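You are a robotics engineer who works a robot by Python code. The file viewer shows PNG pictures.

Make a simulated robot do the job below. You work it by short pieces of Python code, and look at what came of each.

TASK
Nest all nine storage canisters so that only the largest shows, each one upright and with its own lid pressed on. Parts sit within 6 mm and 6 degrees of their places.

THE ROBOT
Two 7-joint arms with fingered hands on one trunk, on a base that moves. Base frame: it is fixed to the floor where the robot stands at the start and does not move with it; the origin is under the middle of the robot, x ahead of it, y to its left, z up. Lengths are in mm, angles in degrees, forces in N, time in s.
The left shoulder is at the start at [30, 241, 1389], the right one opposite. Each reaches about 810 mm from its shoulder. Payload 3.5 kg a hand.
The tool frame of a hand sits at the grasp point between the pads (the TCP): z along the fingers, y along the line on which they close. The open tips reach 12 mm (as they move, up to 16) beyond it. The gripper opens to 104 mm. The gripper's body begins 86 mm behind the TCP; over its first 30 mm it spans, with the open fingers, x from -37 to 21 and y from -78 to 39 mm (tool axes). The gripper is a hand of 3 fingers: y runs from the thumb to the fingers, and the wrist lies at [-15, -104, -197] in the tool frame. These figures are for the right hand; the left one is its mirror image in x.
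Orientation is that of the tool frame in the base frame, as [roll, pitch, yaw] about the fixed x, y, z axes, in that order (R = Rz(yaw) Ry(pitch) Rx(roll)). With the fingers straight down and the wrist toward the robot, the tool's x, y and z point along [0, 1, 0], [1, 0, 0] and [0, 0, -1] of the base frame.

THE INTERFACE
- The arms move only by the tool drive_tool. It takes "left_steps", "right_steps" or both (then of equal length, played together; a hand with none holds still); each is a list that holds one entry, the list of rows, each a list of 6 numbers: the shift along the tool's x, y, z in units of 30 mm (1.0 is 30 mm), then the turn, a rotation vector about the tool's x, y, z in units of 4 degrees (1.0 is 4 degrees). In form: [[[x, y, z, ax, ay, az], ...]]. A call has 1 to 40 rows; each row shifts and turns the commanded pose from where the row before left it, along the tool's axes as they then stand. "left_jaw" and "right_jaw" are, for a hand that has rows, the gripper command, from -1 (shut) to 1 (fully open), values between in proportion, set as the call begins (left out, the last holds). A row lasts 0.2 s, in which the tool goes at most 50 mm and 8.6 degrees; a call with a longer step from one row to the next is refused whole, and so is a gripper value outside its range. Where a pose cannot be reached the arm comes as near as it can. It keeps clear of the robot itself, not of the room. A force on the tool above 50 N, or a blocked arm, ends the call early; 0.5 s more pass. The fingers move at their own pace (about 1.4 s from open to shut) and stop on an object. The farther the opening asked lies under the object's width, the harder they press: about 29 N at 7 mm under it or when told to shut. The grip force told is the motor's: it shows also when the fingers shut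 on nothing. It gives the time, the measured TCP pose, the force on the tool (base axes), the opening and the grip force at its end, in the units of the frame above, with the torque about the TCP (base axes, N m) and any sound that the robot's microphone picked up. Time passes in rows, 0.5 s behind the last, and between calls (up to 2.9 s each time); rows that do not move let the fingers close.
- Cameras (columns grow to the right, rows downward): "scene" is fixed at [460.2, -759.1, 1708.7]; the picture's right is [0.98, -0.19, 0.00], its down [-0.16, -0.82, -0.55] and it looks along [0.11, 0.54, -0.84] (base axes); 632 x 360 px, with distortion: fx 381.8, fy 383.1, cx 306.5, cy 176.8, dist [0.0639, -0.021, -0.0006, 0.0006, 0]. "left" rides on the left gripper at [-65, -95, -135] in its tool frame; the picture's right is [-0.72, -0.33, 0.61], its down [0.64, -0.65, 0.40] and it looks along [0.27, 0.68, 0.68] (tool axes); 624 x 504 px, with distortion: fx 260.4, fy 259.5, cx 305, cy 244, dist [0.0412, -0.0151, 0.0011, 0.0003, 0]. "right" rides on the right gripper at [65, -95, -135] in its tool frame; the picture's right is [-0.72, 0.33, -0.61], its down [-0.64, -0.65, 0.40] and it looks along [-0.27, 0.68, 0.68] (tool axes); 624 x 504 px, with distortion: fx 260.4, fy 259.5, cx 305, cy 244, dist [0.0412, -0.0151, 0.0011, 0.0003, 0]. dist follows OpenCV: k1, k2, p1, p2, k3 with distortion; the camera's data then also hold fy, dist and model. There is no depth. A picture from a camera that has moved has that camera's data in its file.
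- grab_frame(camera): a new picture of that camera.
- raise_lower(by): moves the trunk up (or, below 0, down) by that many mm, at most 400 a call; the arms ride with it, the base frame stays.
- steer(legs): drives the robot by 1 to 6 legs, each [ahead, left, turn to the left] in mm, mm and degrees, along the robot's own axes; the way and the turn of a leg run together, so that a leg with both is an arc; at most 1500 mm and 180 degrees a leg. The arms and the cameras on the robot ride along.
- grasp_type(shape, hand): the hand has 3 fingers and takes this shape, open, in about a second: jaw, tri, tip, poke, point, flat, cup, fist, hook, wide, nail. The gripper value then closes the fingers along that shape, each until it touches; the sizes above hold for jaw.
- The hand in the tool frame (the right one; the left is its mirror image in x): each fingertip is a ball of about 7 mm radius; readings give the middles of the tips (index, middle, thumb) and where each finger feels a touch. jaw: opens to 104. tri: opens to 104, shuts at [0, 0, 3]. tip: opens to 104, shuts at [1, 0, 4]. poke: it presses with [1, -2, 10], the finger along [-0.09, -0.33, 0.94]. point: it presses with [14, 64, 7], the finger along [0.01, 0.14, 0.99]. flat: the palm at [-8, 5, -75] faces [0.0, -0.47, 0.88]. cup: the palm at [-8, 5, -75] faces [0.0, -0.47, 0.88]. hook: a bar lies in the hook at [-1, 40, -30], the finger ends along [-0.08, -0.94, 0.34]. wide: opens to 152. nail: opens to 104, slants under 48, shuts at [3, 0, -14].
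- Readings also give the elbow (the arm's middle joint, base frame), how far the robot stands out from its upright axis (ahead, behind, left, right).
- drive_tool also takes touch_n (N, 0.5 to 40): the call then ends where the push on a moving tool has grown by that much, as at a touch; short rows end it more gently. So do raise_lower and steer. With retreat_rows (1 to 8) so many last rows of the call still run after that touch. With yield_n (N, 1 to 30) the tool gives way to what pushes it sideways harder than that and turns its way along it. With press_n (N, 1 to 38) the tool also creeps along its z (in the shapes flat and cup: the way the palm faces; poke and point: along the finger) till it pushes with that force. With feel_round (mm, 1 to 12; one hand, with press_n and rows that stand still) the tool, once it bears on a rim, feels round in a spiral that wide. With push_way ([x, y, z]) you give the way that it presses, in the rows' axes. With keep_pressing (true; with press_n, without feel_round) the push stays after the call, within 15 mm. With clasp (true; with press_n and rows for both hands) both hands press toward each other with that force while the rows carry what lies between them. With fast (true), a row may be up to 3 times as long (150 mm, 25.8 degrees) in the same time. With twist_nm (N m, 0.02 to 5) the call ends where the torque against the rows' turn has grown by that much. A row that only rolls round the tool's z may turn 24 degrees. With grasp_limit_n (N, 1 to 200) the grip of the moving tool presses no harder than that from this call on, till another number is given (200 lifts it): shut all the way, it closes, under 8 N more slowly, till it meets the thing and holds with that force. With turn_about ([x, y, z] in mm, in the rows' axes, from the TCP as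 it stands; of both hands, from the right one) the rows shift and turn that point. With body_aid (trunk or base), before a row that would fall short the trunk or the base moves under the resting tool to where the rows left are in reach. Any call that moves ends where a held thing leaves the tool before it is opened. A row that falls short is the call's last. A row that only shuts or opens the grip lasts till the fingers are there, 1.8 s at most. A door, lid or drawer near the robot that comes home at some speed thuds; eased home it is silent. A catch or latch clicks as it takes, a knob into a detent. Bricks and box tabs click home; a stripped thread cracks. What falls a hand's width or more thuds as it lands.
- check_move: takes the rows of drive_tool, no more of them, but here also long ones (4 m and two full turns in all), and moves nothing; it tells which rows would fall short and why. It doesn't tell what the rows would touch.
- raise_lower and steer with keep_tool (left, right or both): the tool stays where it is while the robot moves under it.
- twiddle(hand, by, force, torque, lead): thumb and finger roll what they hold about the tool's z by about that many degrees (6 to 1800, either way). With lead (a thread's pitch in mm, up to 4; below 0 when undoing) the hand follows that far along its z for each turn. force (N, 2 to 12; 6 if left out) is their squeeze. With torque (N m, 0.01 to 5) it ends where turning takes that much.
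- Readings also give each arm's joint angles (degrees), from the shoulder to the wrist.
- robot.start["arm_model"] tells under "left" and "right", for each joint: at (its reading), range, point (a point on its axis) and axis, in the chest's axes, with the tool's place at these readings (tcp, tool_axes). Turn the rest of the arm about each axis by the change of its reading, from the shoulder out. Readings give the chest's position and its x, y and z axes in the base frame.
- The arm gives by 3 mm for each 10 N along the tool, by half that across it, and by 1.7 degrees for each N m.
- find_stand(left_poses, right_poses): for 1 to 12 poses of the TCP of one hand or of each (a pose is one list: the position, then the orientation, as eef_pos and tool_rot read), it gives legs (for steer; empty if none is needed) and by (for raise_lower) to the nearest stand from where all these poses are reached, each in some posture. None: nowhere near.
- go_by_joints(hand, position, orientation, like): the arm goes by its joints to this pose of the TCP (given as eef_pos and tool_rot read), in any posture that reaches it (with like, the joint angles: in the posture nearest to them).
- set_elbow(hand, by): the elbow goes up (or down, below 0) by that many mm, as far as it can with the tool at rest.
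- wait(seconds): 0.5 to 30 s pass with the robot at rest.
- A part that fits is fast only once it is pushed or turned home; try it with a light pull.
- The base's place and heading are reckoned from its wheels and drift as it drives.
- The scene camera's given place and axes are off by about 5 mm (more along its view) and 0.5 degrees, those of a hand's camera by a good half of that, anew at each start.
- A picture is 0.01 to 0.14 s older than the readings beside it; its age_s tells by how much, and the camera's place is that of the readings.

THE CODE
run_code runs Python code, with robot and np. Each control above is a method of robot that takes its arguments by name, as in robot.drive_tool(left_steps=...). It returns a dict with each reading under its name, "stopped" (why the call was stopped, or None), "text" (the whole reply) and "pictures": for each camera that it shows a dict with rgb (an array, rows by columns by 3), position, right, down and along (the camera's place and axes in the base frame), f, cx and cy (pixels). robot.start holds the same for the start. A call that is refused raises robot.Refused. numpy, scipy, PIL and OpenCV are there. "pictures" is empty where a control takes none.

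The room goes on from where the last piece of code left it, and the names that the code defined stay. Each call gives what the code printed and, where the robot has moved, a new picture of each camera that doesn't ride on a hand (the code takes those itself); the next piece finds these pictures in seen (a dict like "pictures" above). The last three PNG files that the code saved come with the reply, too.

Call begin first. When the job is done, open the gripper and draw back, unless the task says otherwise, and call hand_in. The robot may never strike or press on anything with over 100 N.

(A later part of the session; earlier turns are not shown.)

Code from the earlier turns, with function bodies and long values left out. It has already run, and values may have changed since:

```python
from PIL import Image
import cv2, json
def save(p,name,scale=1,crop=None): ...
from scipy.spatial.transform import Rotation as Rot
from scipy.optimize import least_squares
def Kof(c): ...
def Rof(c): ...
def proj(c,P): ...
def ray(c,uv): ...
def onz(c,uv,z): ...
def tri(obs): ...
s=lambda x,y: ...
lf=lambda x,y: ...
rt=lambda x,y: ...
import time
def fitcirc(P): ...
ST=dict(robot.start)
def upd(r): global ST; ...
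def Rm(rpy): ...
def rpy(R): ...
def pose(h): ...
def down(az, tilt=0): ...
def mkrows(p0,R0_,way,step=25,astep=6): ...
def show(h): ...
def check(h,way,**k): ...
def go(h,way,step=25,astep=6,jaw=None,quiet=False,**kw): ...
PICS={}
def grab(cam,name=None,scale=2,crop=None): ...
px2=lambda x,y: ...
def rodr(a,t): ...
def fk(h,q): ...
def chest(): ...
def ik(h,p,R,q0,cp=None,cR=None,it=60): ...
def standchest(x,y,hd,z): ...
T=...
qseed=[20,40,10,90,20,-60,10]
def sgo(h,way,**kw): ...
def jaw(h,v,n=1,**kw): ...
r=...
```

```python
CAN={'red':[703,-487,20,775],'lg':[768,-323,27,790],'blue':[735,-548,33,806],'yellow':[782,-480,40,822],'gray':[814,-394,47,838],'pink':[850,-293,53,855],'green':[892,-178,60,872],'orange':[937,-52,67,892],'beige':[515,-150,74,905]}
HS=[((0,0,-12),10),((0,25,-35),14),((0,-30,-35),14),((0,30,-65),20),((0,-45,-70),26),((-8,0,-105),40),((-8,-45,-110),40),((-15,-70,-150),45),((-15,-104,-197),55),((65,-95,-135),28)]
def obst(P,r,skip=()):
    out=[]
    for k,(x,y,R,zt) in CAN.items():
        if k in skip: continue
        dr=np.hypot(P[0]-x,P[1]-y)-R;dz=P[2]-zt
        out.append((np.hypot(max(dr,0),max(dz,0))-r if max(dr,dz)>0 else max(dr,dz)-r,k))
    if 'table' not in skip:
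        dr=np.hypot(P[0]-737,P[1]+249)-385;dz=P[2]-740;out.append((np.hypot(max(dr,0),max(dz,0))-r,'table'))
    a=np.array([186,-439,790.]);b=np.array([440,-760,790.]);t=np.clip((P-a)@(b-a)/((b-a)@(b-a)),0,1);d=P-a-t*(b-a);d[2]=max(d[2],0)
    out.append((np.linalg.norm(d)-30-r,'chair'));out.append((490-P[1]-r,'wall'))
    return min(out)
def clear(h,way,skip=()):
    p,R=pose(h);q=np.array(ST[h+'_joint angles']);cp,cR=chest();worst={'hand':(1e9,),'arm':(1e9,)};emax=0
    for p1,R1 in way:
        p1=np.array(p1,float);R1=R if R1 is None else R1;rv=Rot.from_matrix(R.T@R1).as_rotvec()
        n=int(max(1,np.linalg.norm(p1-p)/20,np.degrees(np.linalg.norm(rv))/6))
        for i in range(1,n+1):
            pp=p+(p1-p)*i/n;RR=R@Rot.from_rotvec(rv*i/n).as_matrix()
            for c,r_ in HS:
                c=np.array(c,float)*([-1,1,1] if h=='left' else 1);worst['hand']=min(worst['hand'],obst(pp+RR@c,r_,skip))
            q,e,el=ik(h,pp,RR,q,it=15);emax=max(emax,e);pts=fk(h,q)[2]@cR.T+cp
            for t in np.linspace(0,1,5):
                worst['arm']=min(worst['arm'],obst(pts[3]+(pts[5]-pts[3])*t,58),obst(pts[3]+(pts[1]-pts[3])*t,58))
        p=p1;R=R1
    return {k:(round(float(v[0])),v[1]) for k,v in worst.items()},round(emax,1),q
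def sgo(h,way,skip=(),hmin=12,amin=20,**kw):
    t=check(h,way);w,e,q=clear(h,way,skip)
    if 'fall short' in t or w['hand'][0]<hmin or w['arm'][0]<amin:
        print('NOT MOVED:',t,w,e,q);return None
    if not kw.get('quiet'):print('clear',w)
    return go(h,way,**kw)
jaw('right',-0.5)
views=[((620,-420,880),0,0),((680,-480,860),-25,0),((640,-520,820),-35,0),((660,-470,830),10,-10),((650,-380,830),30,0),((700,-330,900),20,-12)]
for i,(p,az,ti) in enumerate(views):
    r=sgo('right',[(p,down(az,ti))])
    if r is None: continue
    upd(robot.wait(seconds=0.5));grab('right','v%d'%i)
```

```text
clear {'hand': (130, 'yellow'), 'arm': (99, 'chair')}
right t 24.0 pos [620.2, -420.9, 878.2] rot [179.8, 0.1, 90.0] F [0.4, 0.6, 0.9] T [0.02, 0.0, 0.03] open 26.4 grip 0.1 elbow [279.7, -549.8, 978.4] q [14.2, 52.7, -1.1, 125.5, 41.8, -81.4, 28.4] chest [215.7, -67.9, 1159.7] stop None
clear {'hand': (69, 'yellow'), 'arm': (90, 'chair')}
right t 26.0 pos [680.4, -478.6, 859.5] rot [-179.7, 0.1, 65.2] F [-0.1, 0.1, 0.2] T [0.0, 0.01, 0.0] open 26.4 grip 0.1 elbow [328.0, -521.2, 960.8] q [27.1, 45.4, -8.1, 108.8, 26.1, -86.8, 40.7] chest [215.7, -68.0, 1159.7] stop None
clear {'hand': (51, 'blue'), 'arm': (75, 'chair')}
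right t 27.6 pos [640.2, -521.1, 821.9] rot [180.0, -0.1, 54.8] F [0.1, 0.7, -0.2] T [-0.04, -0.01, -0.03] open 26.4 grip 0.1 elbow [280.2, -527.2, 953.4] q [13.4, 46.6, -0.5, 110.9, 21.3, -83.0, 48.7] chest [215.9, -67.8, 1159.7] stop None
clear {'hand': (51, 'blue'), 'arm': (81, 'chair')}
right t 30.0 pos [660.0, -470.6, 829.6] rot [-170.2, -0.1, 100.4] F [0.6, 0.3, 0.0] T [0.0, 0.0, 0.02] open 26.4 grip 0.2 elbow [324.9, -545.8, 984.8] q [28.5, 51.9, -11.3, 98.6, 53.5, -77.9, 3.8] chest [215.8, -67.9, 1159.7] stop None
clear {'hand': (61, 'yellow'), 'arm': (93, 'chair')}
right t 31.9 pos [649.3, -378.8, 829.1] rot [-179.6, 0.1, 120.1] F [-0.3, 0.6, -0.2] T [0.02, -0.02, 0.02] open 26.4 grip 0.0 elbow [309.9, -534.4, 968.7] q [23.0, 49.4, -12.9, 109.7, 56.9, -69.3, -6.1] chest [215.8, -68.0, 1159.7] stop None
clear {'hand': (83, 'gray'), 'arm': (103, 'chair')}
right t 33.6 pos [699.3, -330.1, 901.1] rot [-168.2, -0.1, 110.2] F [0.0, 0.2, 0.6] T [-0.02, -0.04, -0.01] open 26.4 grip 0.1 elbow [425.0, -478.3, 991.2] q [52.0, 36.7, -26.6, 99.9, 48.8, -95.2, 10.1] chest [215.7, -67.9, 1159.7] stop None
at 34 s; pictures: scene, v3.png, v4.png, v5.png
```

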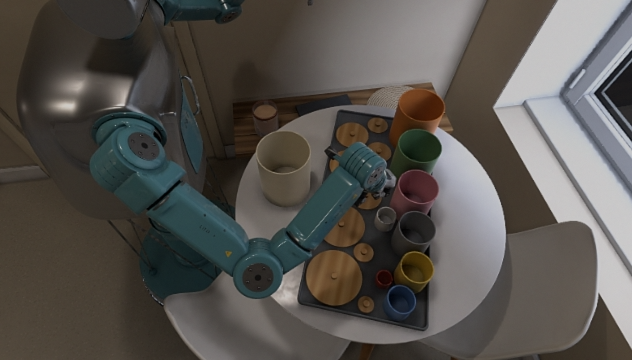

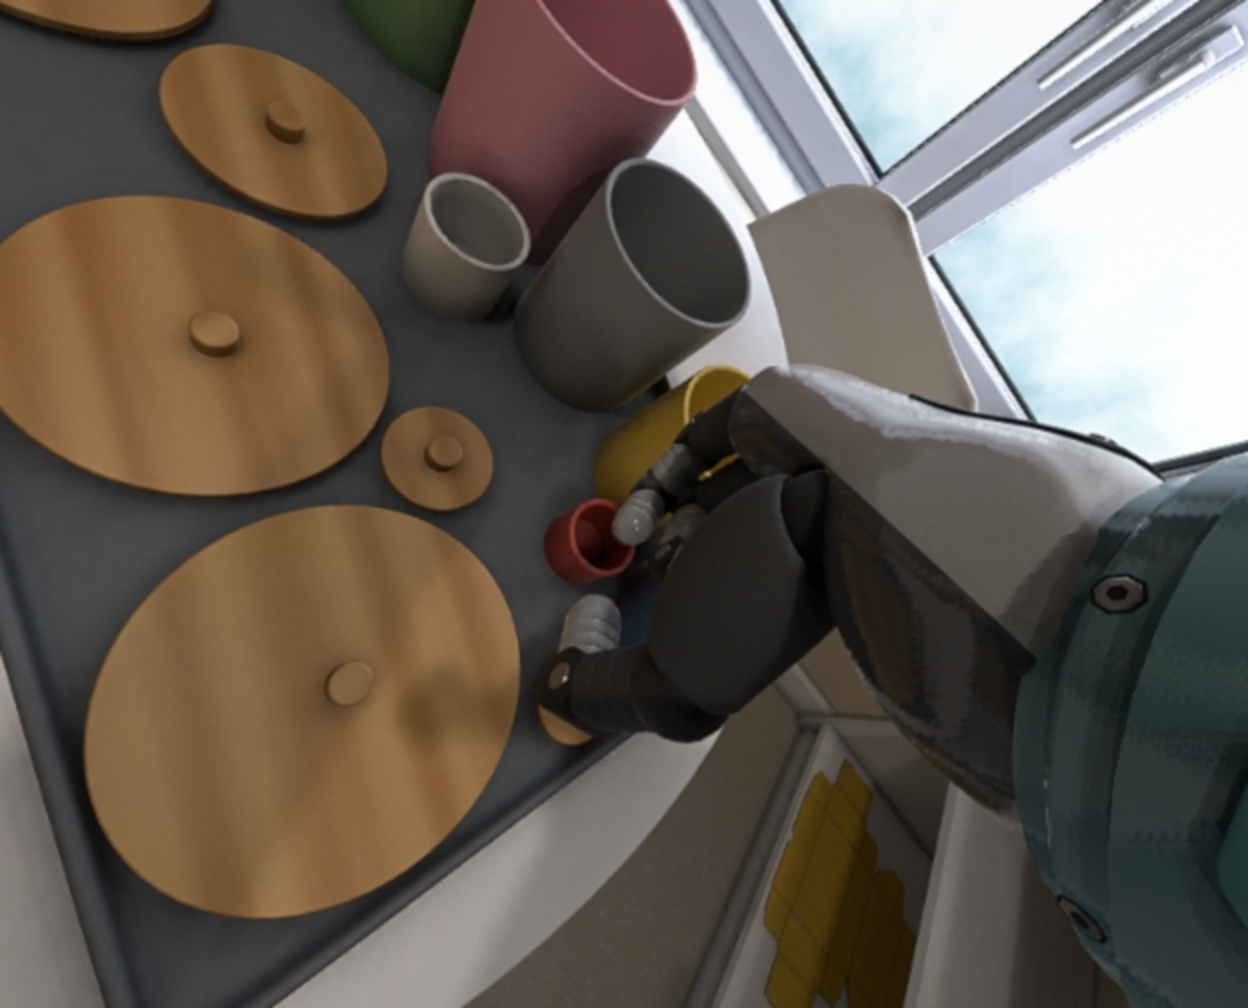

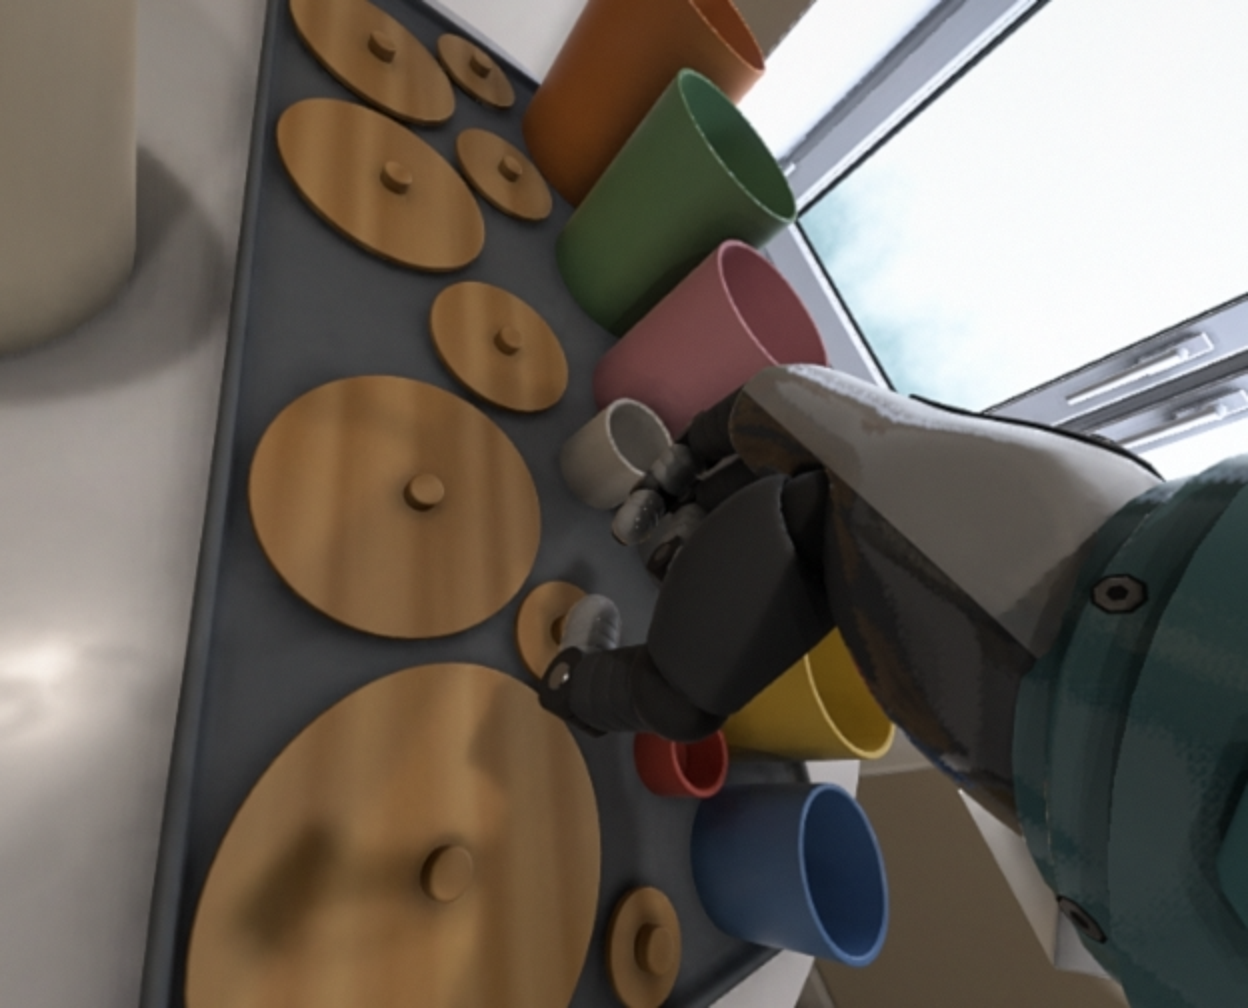

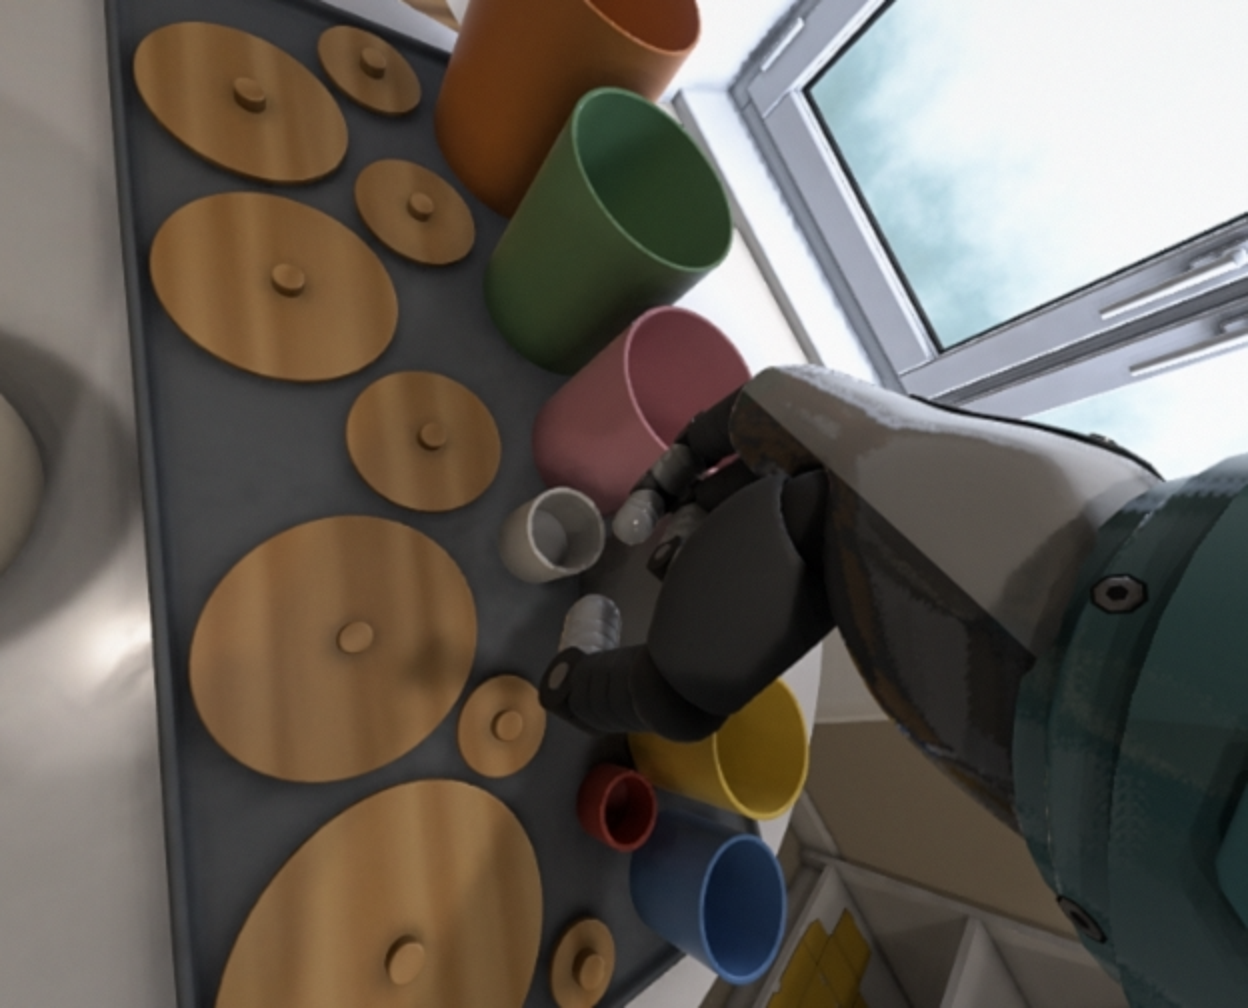

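View /workdir/runs/start0/v1.png

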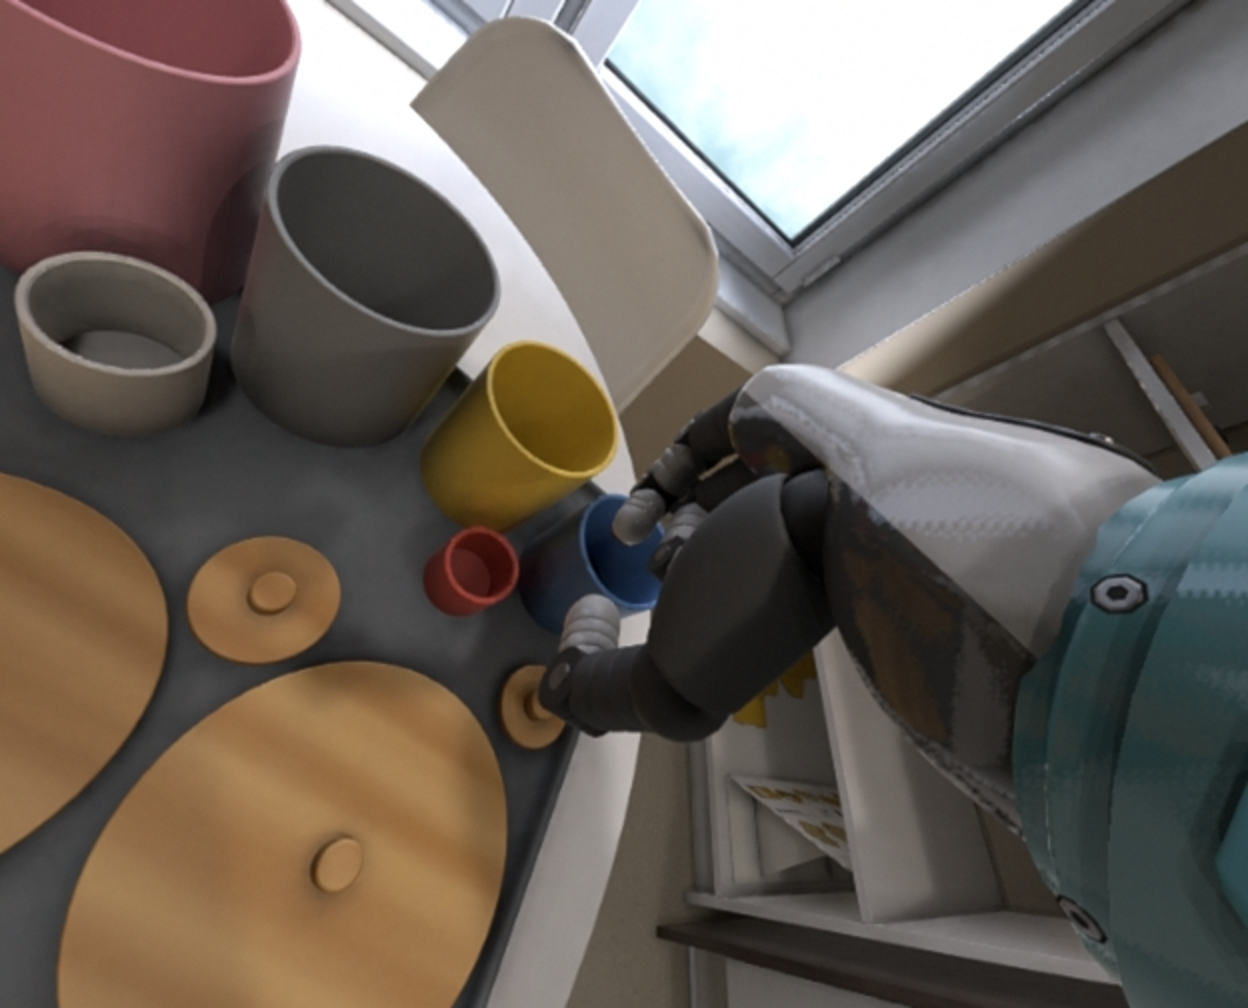

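View /workdir/runs/start0/v2.png

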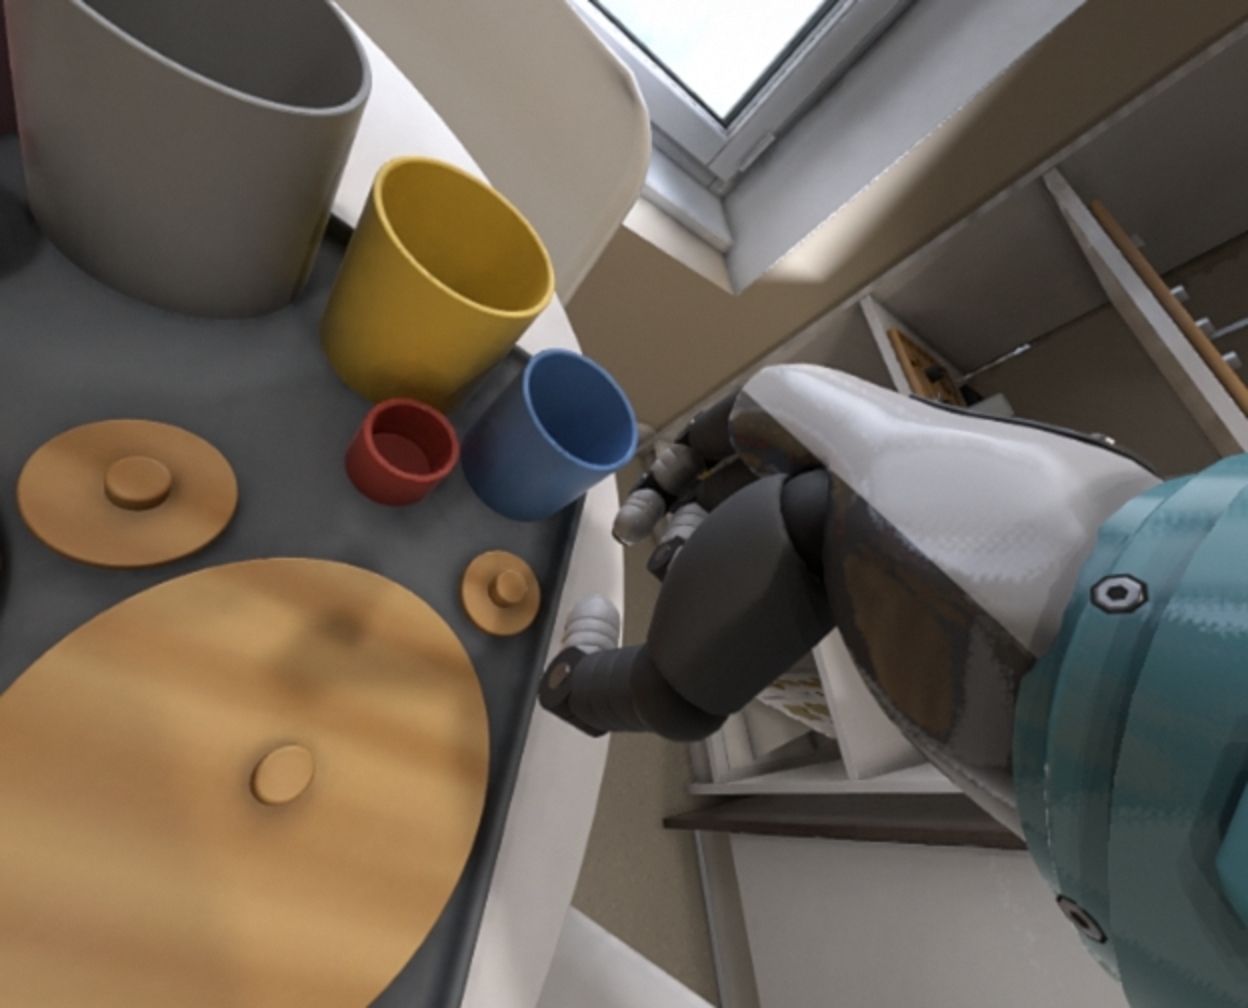

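```python
marks={'v1':dict(a=(338,864),h=(272,591)),'v2':dict(a=(283,774),h=(138,479),i=(511,585)),'v3':dict(a=(350,683),b=(215,330),h=(445,452),e=(286,117)),
'v4':dict(a=(451,872),b=(426,490),e=(511,338),c=(398,174),d=(383,43),f=(512,166),g=(481,63),i=(657,950)),
'v5':dict(a=(407,959),b=(356,636),h=(509,724),e=(433,434),c=(289,277),d=(250,91),f=(422,204),g=(374,59),i=(590,970)),
'n1':dict(a=(525,650),b=(391,447),h=(531,497),e=(379,291),c=(193,159),f=(278,90)),
'c4':dict(a=(486,664),b=(366,482),h=(495,523),e=(356,335),c=(186,225),f=(265,151),d=(77,68),g=(168,29))}
HE={'right':np.zeros(6),'left':np.zeros(6),'scene':np.zeros(6)}
def corr(c,he=None):
    he=HE[c.get('cam','scene')] if he is None else he
    R=Rof(c);R2=Rot.from_rotvec(np.radians(he[3:])).as_matrix()@R
    d=dict(c);d['position']=np.array(c['position'])+R.T@he[:3];d['right'],d['down'],d['along']=R2;return d
names=list('abcdefghi')
x0=np.r_[np.zeros(6),np.concatenate([tri([(PICS[v],px2(*m[k])) for v,m in marks.items() if k in m])[0] for k in names])]
def res(x):
    o=[]
    for v,m in marks.items():
        c=corr(PICS[v],x[:6])
        for k,uv in m.items():
            i=names.index(k);o+=list(proj(c,x[6+3*i:9+3*i])[0]-px2(*uv))
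    return np.r_[o,x[:3]/3*0.3,x[3:6]/0.3*0.3]
print('before',np.sqrt(np.mean(res(x0)[:-6]**2)))
sol=least_squares(res,x0,loss='soft_l1');print('after',np.sqrt(np.mean(sol.fun[:-6]**2)))
np.set_printoptions(precision=2)
print(sol.x[:6]);print(sol.x[6:].reshape(-1,3));HE['right']=sol.x[:6].copy();KN=dict(zip(names,sol.x[6:].reshape(-1,3)))
for v in marks:
    c=PICS[v];p,R=c['tool'];print(v,R.T@(c['position']-p),(Rof(c)@R)[2])
```

```text
before 1.236016806858563
after 0.4903510384152734
[-1.29  3.22 -2.33  0.03  0.    0.21]
[[ 598.07 -447.74  746.04]
 [ 651.81 -309.79  746.28]
 [ 722.53 -119.02  747.44]
 [ 764.22   -3.8   745.85]
 [ 745.36 -231.3   745.8 ]
 [ 827.63  -86.21  745.88]
 [ 858.61   22.62  743.17]
 [ 691.52 -398.94  745.22]
 [ 659.85 -531.71  743.78]]
v1 [  64.7   -93.82 -135.89] [-0.27  0.68  0.68]
v2 [  63.9   -94.52 -133.9 ] [-0.27  0.68  0.68]
v3 [  64.02  -93.82 -134.8 ] [-0.27  0.68  0.68]
v4 [  64.51  -95.12 -133.99] [-0.27  0.68  0.68]
v5 [  63.29  -93.81 -133.44] [-0.27  0.68  0.68]
n1 [  63.34  -94.18 -134.37] [-0.27  0.68  0.68]
c4 [  63.14  -94.48 -135.27] [-0.27  0.68  0.68]
at 34 s; pictures: none, as the robot has not moved
```

```python
from scipy.ndimage import map_coordinates, gaussian_filter1d
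from scipy.sparse import lil_matrix
from PIL import ImageDraw
def mkmask(poly):
    m=np.zeros((504,624),np.uint8);cv2.fillPoly(m,[np.round(np.array(poly)/2).astype(np.int32)],1);return m>0
MASK_NAIL=mkmask([(1248,440),(1160,465),(1110,425),(915,385),(770,355),(730,385),(670,430),(600,510),(605,550),(640,570),(620,590),(565,590),(550,645),(528,690),(540,720),(600,745),(690,752),(740,725),(835,645),(900,750),(1010,840),(1050,1008),(1248,1008)])
MASK_OPEN=mkmask([(1248,440),(1160,465),(1110,425),(915,385),(770,355),(730,385),(670,405),(600,460),(635,520),(660,525),(615,610),(570,660),(520,680),(470,760),(480,810),(530,810),(600,775),(740,690),(835,645),(900,750),(1010,840),(1050,1008),(1248,1008)])
def lab(c):
    if 'lab' not in c:
        L=cv2.cvtColor(c['rgb'].astype(np.float32)/255,cv2.COLOR_RGB2Lab);c['lab']=L*np.array([1,1.3,1.3],np.float32)
    return c['lab']
def circ(o,r,z,th):
    P=np.stack([r*np.cos(th),r*np.sin(th),np.zeros_like(th)+z],1)
    if 'tx' in o: 
        P=Rot.from_rotvec(np.radians([o['tx'],o['ty'],0])).apply(P-[0,0,o['z']])+[0,0,o['z']]
    return P+[o['x'],o['y'],0]
# features: name, kind. A feature is sampled by a parameter u
def featpts(o,kind,u,cam):
    C=np.array(cam['position']);az=np.arctan2(C[1]-o['y'],C[0]-o['x']);D=np.hypot(C[1]-o['y'],C[0]-o['x'])
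    if kind=='top':return circ(o,o['r'],o['z'],u)
    if kind=='in':return circ(o,o['r']-o['w'],o['z'],u)
    if kind=='bot':return circ(o,o['r'],o['z']-o['h'],u)
    if kind=='ktop':return circ(o,o['kr'],o['z']+o['kh'],u)
    if kind=='kbot':return circ(o,o['kr'],o['z'],u)
    if kind in('s+','s-'):
        a=az+(1 if kind=='s+' else -1)*np.arccos(min(1,o['r']/D));return circ(o,o['r'],o['z']-o['h']*u,np.full(len(u),a))
def feats(o,cam):
    C=np.array(cam['position']);az=np.arctan2(C[1]-o['y'],C[0]-o['x']);D=np.hypot(C[1]-o['y'],C[0]-o['x'])
    def arcs(r,n):
        th=np.linspace(0,2*np.pi,n,endpoint=False);near=D*np.cos(th-az)>r;return th[~near],th[near]
    n=int(np.clip(o['r']*2,36,100));far,near=arcs(o['r'],n);F=[]
    if o['type']=='lid':
        F=[('top',far),('bot',near)]
        f,nn=arcs(o['kr'],24);F+=[('ktop',np.r_[f,nn]),('kbot',nn)]
    else:
        F=[('top',far),('in',near),('bot',near)]
        if D>o['r']*1.1:F+=[('s+',np.linspace(.08,.92,14)),('s-',np.linspace(.08,.92,14))]
    if 'only' in o:F=[f for f in F if f[0] in o['only']]
    return [f for f in F if len(f[1])]
def hidden(P,cam,objs,me):
    C=np.array(cam['position']);hid=np.zeros(len(P),bool);t=np.linspace(0.01,0.7,90)
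    Q=P[:,None,:]+(C-P)[:,None,:]*t[None,:,None]
    for k,o in objs.items():
        if k==me or o.get('ghost'):continue
        m=o.get('marg',2.5)
        hid|=((np.hypot(Q[...,0]-o['x'],Q[...,1]-o['y'])<o['r']+m)&(Q[...,2]<o['z']+m)&(Q[...,2]>o['z']-o['h']-m)).any(1)
    return hid
def measure(cam,objs,keys,w,thr=2.0):
    L=lab(cam);H,W=L.shape[:2];out=[];sv=np.arange(-w-1.5,w+1.51,0.25)
    for k in keys:
        o=objs[k]
        for kind,u in feats(o,cam):
            P=featpts(o,kind,u,cam);dep=(P-cam['position'])@Rof(cam)[2];rr=np.linalg.norm(P-cam['position'],axis=1)
            uv=proj(cam,P);tg=proj(cam,featpts(o,kind,u+1e-3,cam))-uv;tg/=np.linalg.norm(tg,axis=1,keepdims=True)+1e-12;nr=np.c_[tg[:,1],-tg[:,0]]
            ok=(dep>0.45*rr)&(uv[:,0]>w+2)&(uv[:,0]<W-w-3)&(uv[:,1]>w+2)&(uv[:,1]<H-w-3)&~hidden(P,cam,objs,k)
            if cam.get('mask') is not None:
                ii=np.clip(np.round(uv).astype(int),0,[W-1,H-1]);ok&=~cam['mask'][ii[:,1],ii[:,0]]
            if not ok.any():continue
            u,uv,tg,nr=u[ok],uv[ok],tg[ok],nr[ok]
            G=uv[:,None,None,:]+sv[None,:,None,None]*nr[:,None,None,:]+np.array([-1,0,1.])[None,None,:,None]*tg[:,None,None,:]
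            pr=np.stack([map_coordinates(L[...,j],[G[...,1],G[...,0]],order=1,mode='nearest').mean(2) for j in range(3)],-1)
            g=np.linalg.norm(gaussian_filter1d(pr,2.0,axis=1,order=1),axis=2)*4
            pk=(g[:,1:-1]>=g[:,:-2])&(g[:,1:-1]>g[:,2:])&(np.abs(sv[1:-1])<=w)[None]
            sc=g[:,1:-1]*pk*np.exp(-0.5*(sv[1:-1]/(0.8*w))**2)[None];j=sc.argmax(1)+1;I=np.arange(len(u))
            a,b,c_=g[I,j-1],g[I,j],g[I,j+1];off=sv[j]+0.25*0.5*(a-c_)/np.minimum(a-2*b+c_,-1e-9)
            good=(sc.max(1)>0)&(b>thr)
            if good.any():out.append(dict(k=k,kind=kind,u=u[good],uv=(uv+off[:,None]*nr)[good],n=nr[good],wt=np.clip(b[good]/8,0.3,1)))
    return out
def fit(objs,views,free,ws=(5,3,2,1.5),he=None,viewsig=None,priors={},keys=None,verbose=True):
    # free: list of (list of object keys, field); he: camera name whose mounting is fitted as well
    keys=keys or sorted({k for ks,f in free for k in ks})
    nv=len(views);dv=np.zeros((nv,6))
    def unpack(x):
        for i,(ks,f) in enumerate(free):
            for k in ks:objs[k][f]=x[i]
        j=len(free)
        if he:HE[he]=x[j:j+6].copy();j+=6
        cams=[]
        for i,v in enumerate(views):
            e=HE[v.get('cam','scene')]+(x[j+6*i:j+6*i+6] if viewsig else 0);cams.append(corr(v,e))
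        return cams
    for v in views:lab(v)
    x=np.r_[[objs[ks[0]][f] for ks,f in free],HE[he] if he else [],dv.ravel() if viewsig else []].astype(float)
    for w in ws:
        cams=unpack(x);M=[measure(c,objs,keys,w) for c in cams]
        def res(x):
            cams=unpack(x);o=[]
            for c,ms in zip(cams,M):
                if not ms:continue
                P=np.concatenate([featpts(objs[m['k']],m['kind'],m['u'],c) for m in ms])
                o.append(((proj(c,P)-np.concatenate([m['uv'] for m in ms]))*np.concatenate([m['n'] for m in ms])).sum(1)*np.concatenate([m['wt'] for m in ms]))
            for i,(ks,f) in enumerate(free):
                pv=priors.get((ks[0],f),(x00[i],15));o.append([(x[i]-pv[0])/pv[1]*0.4])
            if he:o.append(x[len(free):len(free)+6]/[3,3,3,.3,.3,.3]*0.4)
            if viewsig:o.append((x[-6*nv:].reshape(-1,6)/([viewsig[0]]*3+[viewsig[1]]*3)).ravel()*1.0)
            return np.concatenate(o)
        x00=x.copy()
        for it in range(3):
            r0=res(x);J=np.stack([(res(x+np.eye(len(x))[i]*1e-3)-r0)/1e-3 for i in range(len(x))],1)
            n=sum(len(m['u']) for ms in M for m in ms);dx=np.zeros(len(x))
            for _ in range(8):
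                wt=np.ones(len(r0));wt[:n]=1/(1+((r0+J@dx)[:n]/max(0.35,w/5))**2)
                dx=-np.linalg.solve(J.T@(J*wt[:,None])+1e-6*np.eye(len(x)),J.T@(wt*r0))
            x=x+dx
            if np.abs(dx).max()<0.3:break
    r0=res(x)[:n];cams=unpack(x)
    if verbose:print('n',n,'med|r|',np.round(np.median(np.abs(r0)),3),'inl',np.round((np.abs(r0)<0.6).mean(),2))
    return cams,M,x
def overlay(cam,objs,name,keys=None,ms=None,scale=3,crop=None,extra=()):
    im=Image.fromarray(cam['rgb']);crop=crop or (0,0,im.width,im.height);im=im.crop(crop);im=im.resize((int(im.width*scale),int(im.height*scale)),Image.BICUBIC);d=ImageDraw.Draw(im)
    def dot(uv,col,r=1):
        for p in uv:
            x,y=(p[0]-crop[0]+.5)*scale-.5,(p[1]-crop[1]+.5)*scale-.5
            if abs(x)<5000 and abs(y)<5000:d.ellipse([x-r,y-r,x+r,y+r],fill=col)
    for k in (objs if keys is None else keys):
        for kind,u in feats(objs[k],cam):
            P=featpts(objs[k],kind,u,cam);ok=(((P-cam['position'])@Rof(cam)[2])>0.45*np.linalg.norm(P-cam['position'],axis=1))&~hidden(P,cam,objs,k)
            if ok.any():dot(proj(cam,P[ok]),(0,255,255))
    for m in ms or []:dot(m['uv'],(255,0,255),0.5)
    for P in extra:dot(proj(cam,P),(255,255,0),2)
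    im.save(name+'.png')
order=['red','lg','blue','yellow','gray','pink','green','orange','beige'];lidof=dict(zip(order,'ihgfedcba'))
OB={}
for n,k in enumerate(order):
    r_=20+6.6*n;kn=KN[lidof[k]]
    OB[lidof[k]]=dict(type='lid',x=kn[0],y=kn[1],z=738.,r=r_,h=3.,kr=8.,kh=8.)
c=corr(PICS['v5']);print(onz(c,[px2(630,809),px2(567,532),px2(744,910),px2(762,748),px2(652,180)],0))
for k,ob in {'red':[('v5',630,809),('v2',413,440),('v1',484,565)],'blue':[('v5',744,910),('v2',582,411),('v4',843,874)],'yellow':[('v2',463,238),('v1',552,409),('v5',762,748)],'gray':[('v1',384,240),('v3',678,243),('n1',654,340)],'lg':[('v1',116,313),('v3',477,221),('v5',567,532)],'pink':[('n1',583,196),('c4',545,249),('v5',690,385)],'green':[('v5',652,180),('v4',737,146),('c4',464,93)]}.items():
    P,e=tri([(corr(PICS[v]),px2(x,y)) for v,x,y in ob]);print(k,P,e);n=order.index(k)
    OB[k]=dict(type='can',x=P[0],y=P[1],z=P[2],r=20+6.6*n,h=P[2]-731,w=3.)
OB['orange']=dict(type='can',x=940.,y=-50.,z=885.,r=66.,h=154.,w=3.)
OB['beige']=dict(type='can',x=517.,y=-149.,z=898.,r=73.,h=170.,w=3.)
for v in PICS: PICS[v]['mask']=MASK_OPEN if v[0]=='c' else MASK_NAIL
overlay(corr(PICS['v5']),OB,'o1',scale=2.5,crop=(0,0,420,504));overlay(corr(PICS['v2']),OB,'o2',scale=3,crop=(0,0,340,420))
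```

```text
[[  995.46  -966.93     0.  ]
 [ 1216.83  -407.91     0.  ]
 [ 1094.9  -1338.09     0.  ]
 [ 1371.28 -1150.95     0.  ]
 [ 2193.73   391.98     0.  ]]
red [ 719.25 -482.05  758.64] [[-0.3, -0.0], [0.4, -0.3], [-0.0, -0.0]]
blue [ 730.41 -548.61  795.09] [[-0.5, -0.6], [0.9, 0.6], [0.3, -0.8]]
yellow [ 777.92 -479.8   821.53] [[1.2, -2.1], [0.9, 1.4], [-1.7, -1.4]]
gray [ 816.89 -391.83  830.66] [[3.5, 1.9], [-0.4, -1.6], [-1.0, -0.4]]
lg [ 767.97 -323.5   781.81] [[2.8, 2.2], [-0.1, -1.5], [-0.3, -0.6]]
pink [ 847.04 -288.35  851.56] [[-0.4, 0.6], [0.1, -1.0], [0.1, 0.6]]
green [ 893.2  -173.38  865.45] [[0.1, -0.4], [-0.6, -0.3], [0.6, 0.5]]
at 34 s; pictures: o1.png, o2.png
```

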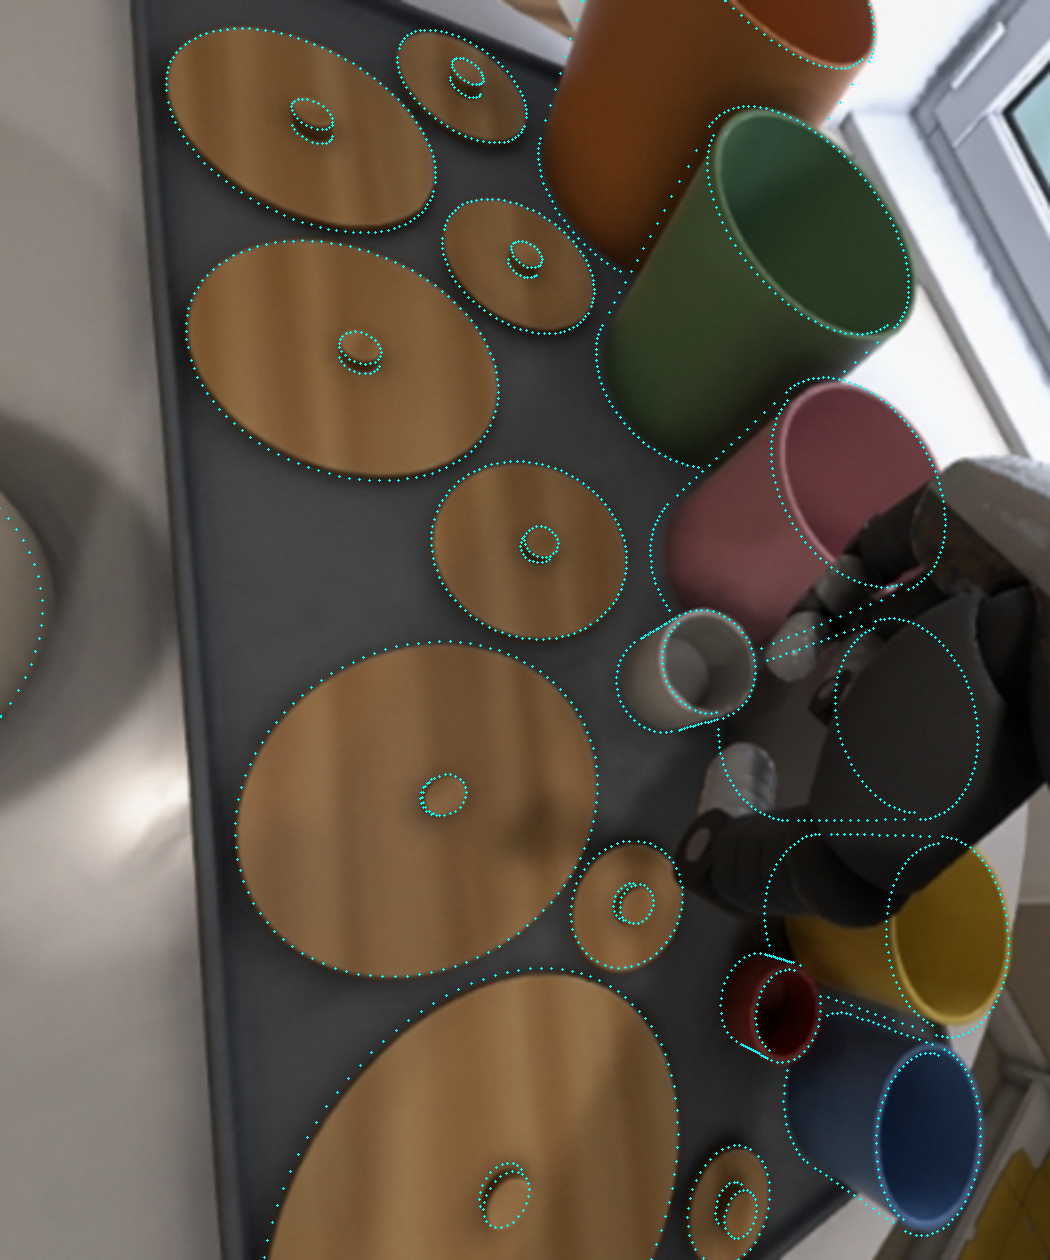

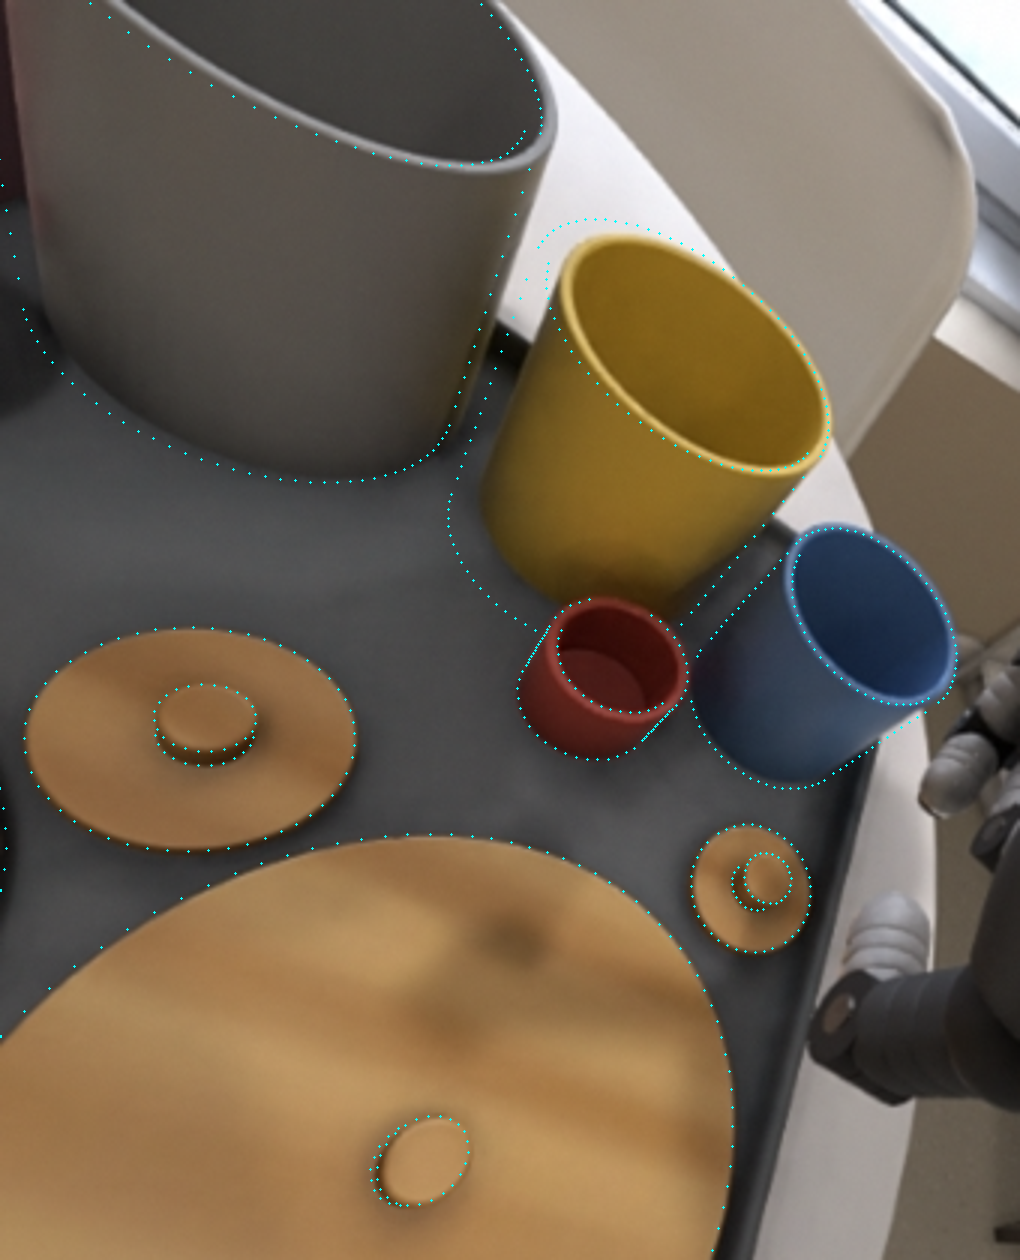

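```python
OB['yellow'].update(x=783,y=-480,z=813,h=82);OB['gray'].update(x=818,y=-392,z=832,h=101);OB['pink'].update(x=852,y=-289,z=849,h=118);OB['green'].update(x=896,y=-175,z=866,h=135)
cans=order[:8];V=[PICS[v] for v in['v0','v1','v2','v3','v4','v5','n1','c4','c2']]
free=[([k],f) for k in names for f in'xyr']+[(names,f) for f in('z','h','kr','kh')]+[([k],f) for k in cans for f in'xyzrh']+[(cans,'w')]
t=time.time();cams,M,x=fit(OB,V,free,ws=(5,3,2,1.5),he='right',viewsig=(0.5,0.1));print(time.time()-t)
def pob(keys):
    for k in keys:print(k,{a:(round(float(b),2) if isinstance(b,(float,int)) else b) for a,b in OB[k].items()})
pob(names+cans);print(HE['right']);print(x[-6*len(V):].reshape(-1,6))
overlay(cams[5],OB,'o1',ms=M[5],scale=2.5,crop=(0,0,420,504));overlay(cams[2],OB,'o2',ms=M[2],scale=3,crop=(0,0,340,420))
```

```text
code12:58: RuntimeWarning: invalid value encountered in cast
  ii=np.clip(np.round(uv).astype(int),0,[W-1,H-1]);ok&=~cam['mask'][ii[:,1],ii[:,0]]
n 11536 med|r| 0.12 inl 0.96
58.144580125808716
a {'type': 'lid', 'x': 598.07, 'y': -448.55, 'z': 740.89, 'r': 71.87, 'h': 0.6, 'kr': 7.62, 'kh': 8.48}
b {'type': 'lid', 'x': 652.21, 'y': -310.82, 'z': 740.89, 'r': 65.26, 'h': 0.6, 'kr': 7.62, 'kh': 8.48}
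c {'type': 'lid', 'x': 724.53, 'y': -120.12, 'z': 740.89, 'r': 58.76, 'h': 0.6, 'kr': 7.62, 'kh': 8.48}
d {'type': 'lid', 'x': 766.63, 'y': -5.6, 'z': 740.89, 'r': 52.29, 'h': 0.6, 'kr': 7.62, 'kh': 8.48}
e {'type': 'lid', 'x': 745.95, 'y': -233.28, 'z': 740.89, 'r': 45.81, 'h': 0.6, 'kr': 7.62, 'kh': 8.48}
f {'type': 'lid', 'x': 829.25, 'y': -88.37, 'z': 740.89, 'r': 39.31, 'h': 0.6, 'kr': 7.62, 'kh': 8.48}
g {'type': 'lid', 'x': 859.41, 'y': 18.34, 'z': 740.89, 'r': 32.9, 'h': 0.6, 'kr': 7.62, 'kh': 8.48}
h {'type': 'lid', 'x': 690.77, 'y': -400.11, 'z': 740.89, 'r': 26.34, 'h': 0.6, 'kr': 7.62, 'kh': 8.48}
i {'type': 'lid', 'x': 658.72, 'y': -530.91, 'z': 740.89, 'r': 19.9, 'h': 0.6, 'kr': 7.62, 'kh': 8.48}
red {'type': 'can', 'x': 718.26, 'y': -482.15, 'z': 762.45, 'r': 19.88, 'h': 27.88, 'w': 3.08}
lg {'type': 'can', 'x': 772.04, 'y': -324.76, 'z': 780.18, 'r': 26.54, 'h': 45.52, 'w': 3.08}
blue {'type': 'can', 'x': 731.69, 'y': -548.94, 'z': 797.95, 'r': 33.12, 'h': 64.2, 'w': 3.08}
yellow {'type': 'can', 'x': 787.13, 'y': -487.46, 'z': 816.28, 'r': 39.17, 'h': 81.36, 'w': 3.08}
gray {'type': 'can', 'x': 817.21, 'y': -396.06, 'z': 834.18, 'r': 45.63, 'h': 99.86, 'w': 3.08}
pink {'type': 'can', 'x': 854.48, 'y': -292.39, 'z': 852.09, 'r': 51.98, 'h': 117.35, 'w': 3.08}
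green {'type': 'can', 'x': 895.74, 'y': -178.0, 'z': 870.4, 'r': 58.09, 'h': 135.96, 'w': 3.08}
orange {'type': 'can', 'x': 944.61, 'y': -50.55, 'z': 887.71, 'r': 64.41, 'h': 154.15, 'w': 3.08}
[-1.48  3.49 -3.1   0.05 -0.41  0.01]
[[ 0.   -0.34 -0.04 -0.05 -0.04 -0.04]
 [ 0.42  0.4   0.31 -0.01 -0.02  0.05]
 [ 0.09 -0.25 -0.09 -0.06  0.04  0.06]
 [-0.32 -0.45 -0.34  0.05  0.01 -0.  ]
 [ 0.48  0.46  0.07 -0.03 -0.04  0.09]
 [ 0.15 -0.21 -0.26  0.05 -0.02 -0.04]
 [-0.71  0.3   0.6   0.06  0.05  0.05]
 [-0.36 -0.17 -0.19 -0.02  0.01 -0.12]
 [ 0.24  0.28 -0.06  0.01 -0.   -0.06]]
at 34 s; pictures: o1.png, o2.png
```

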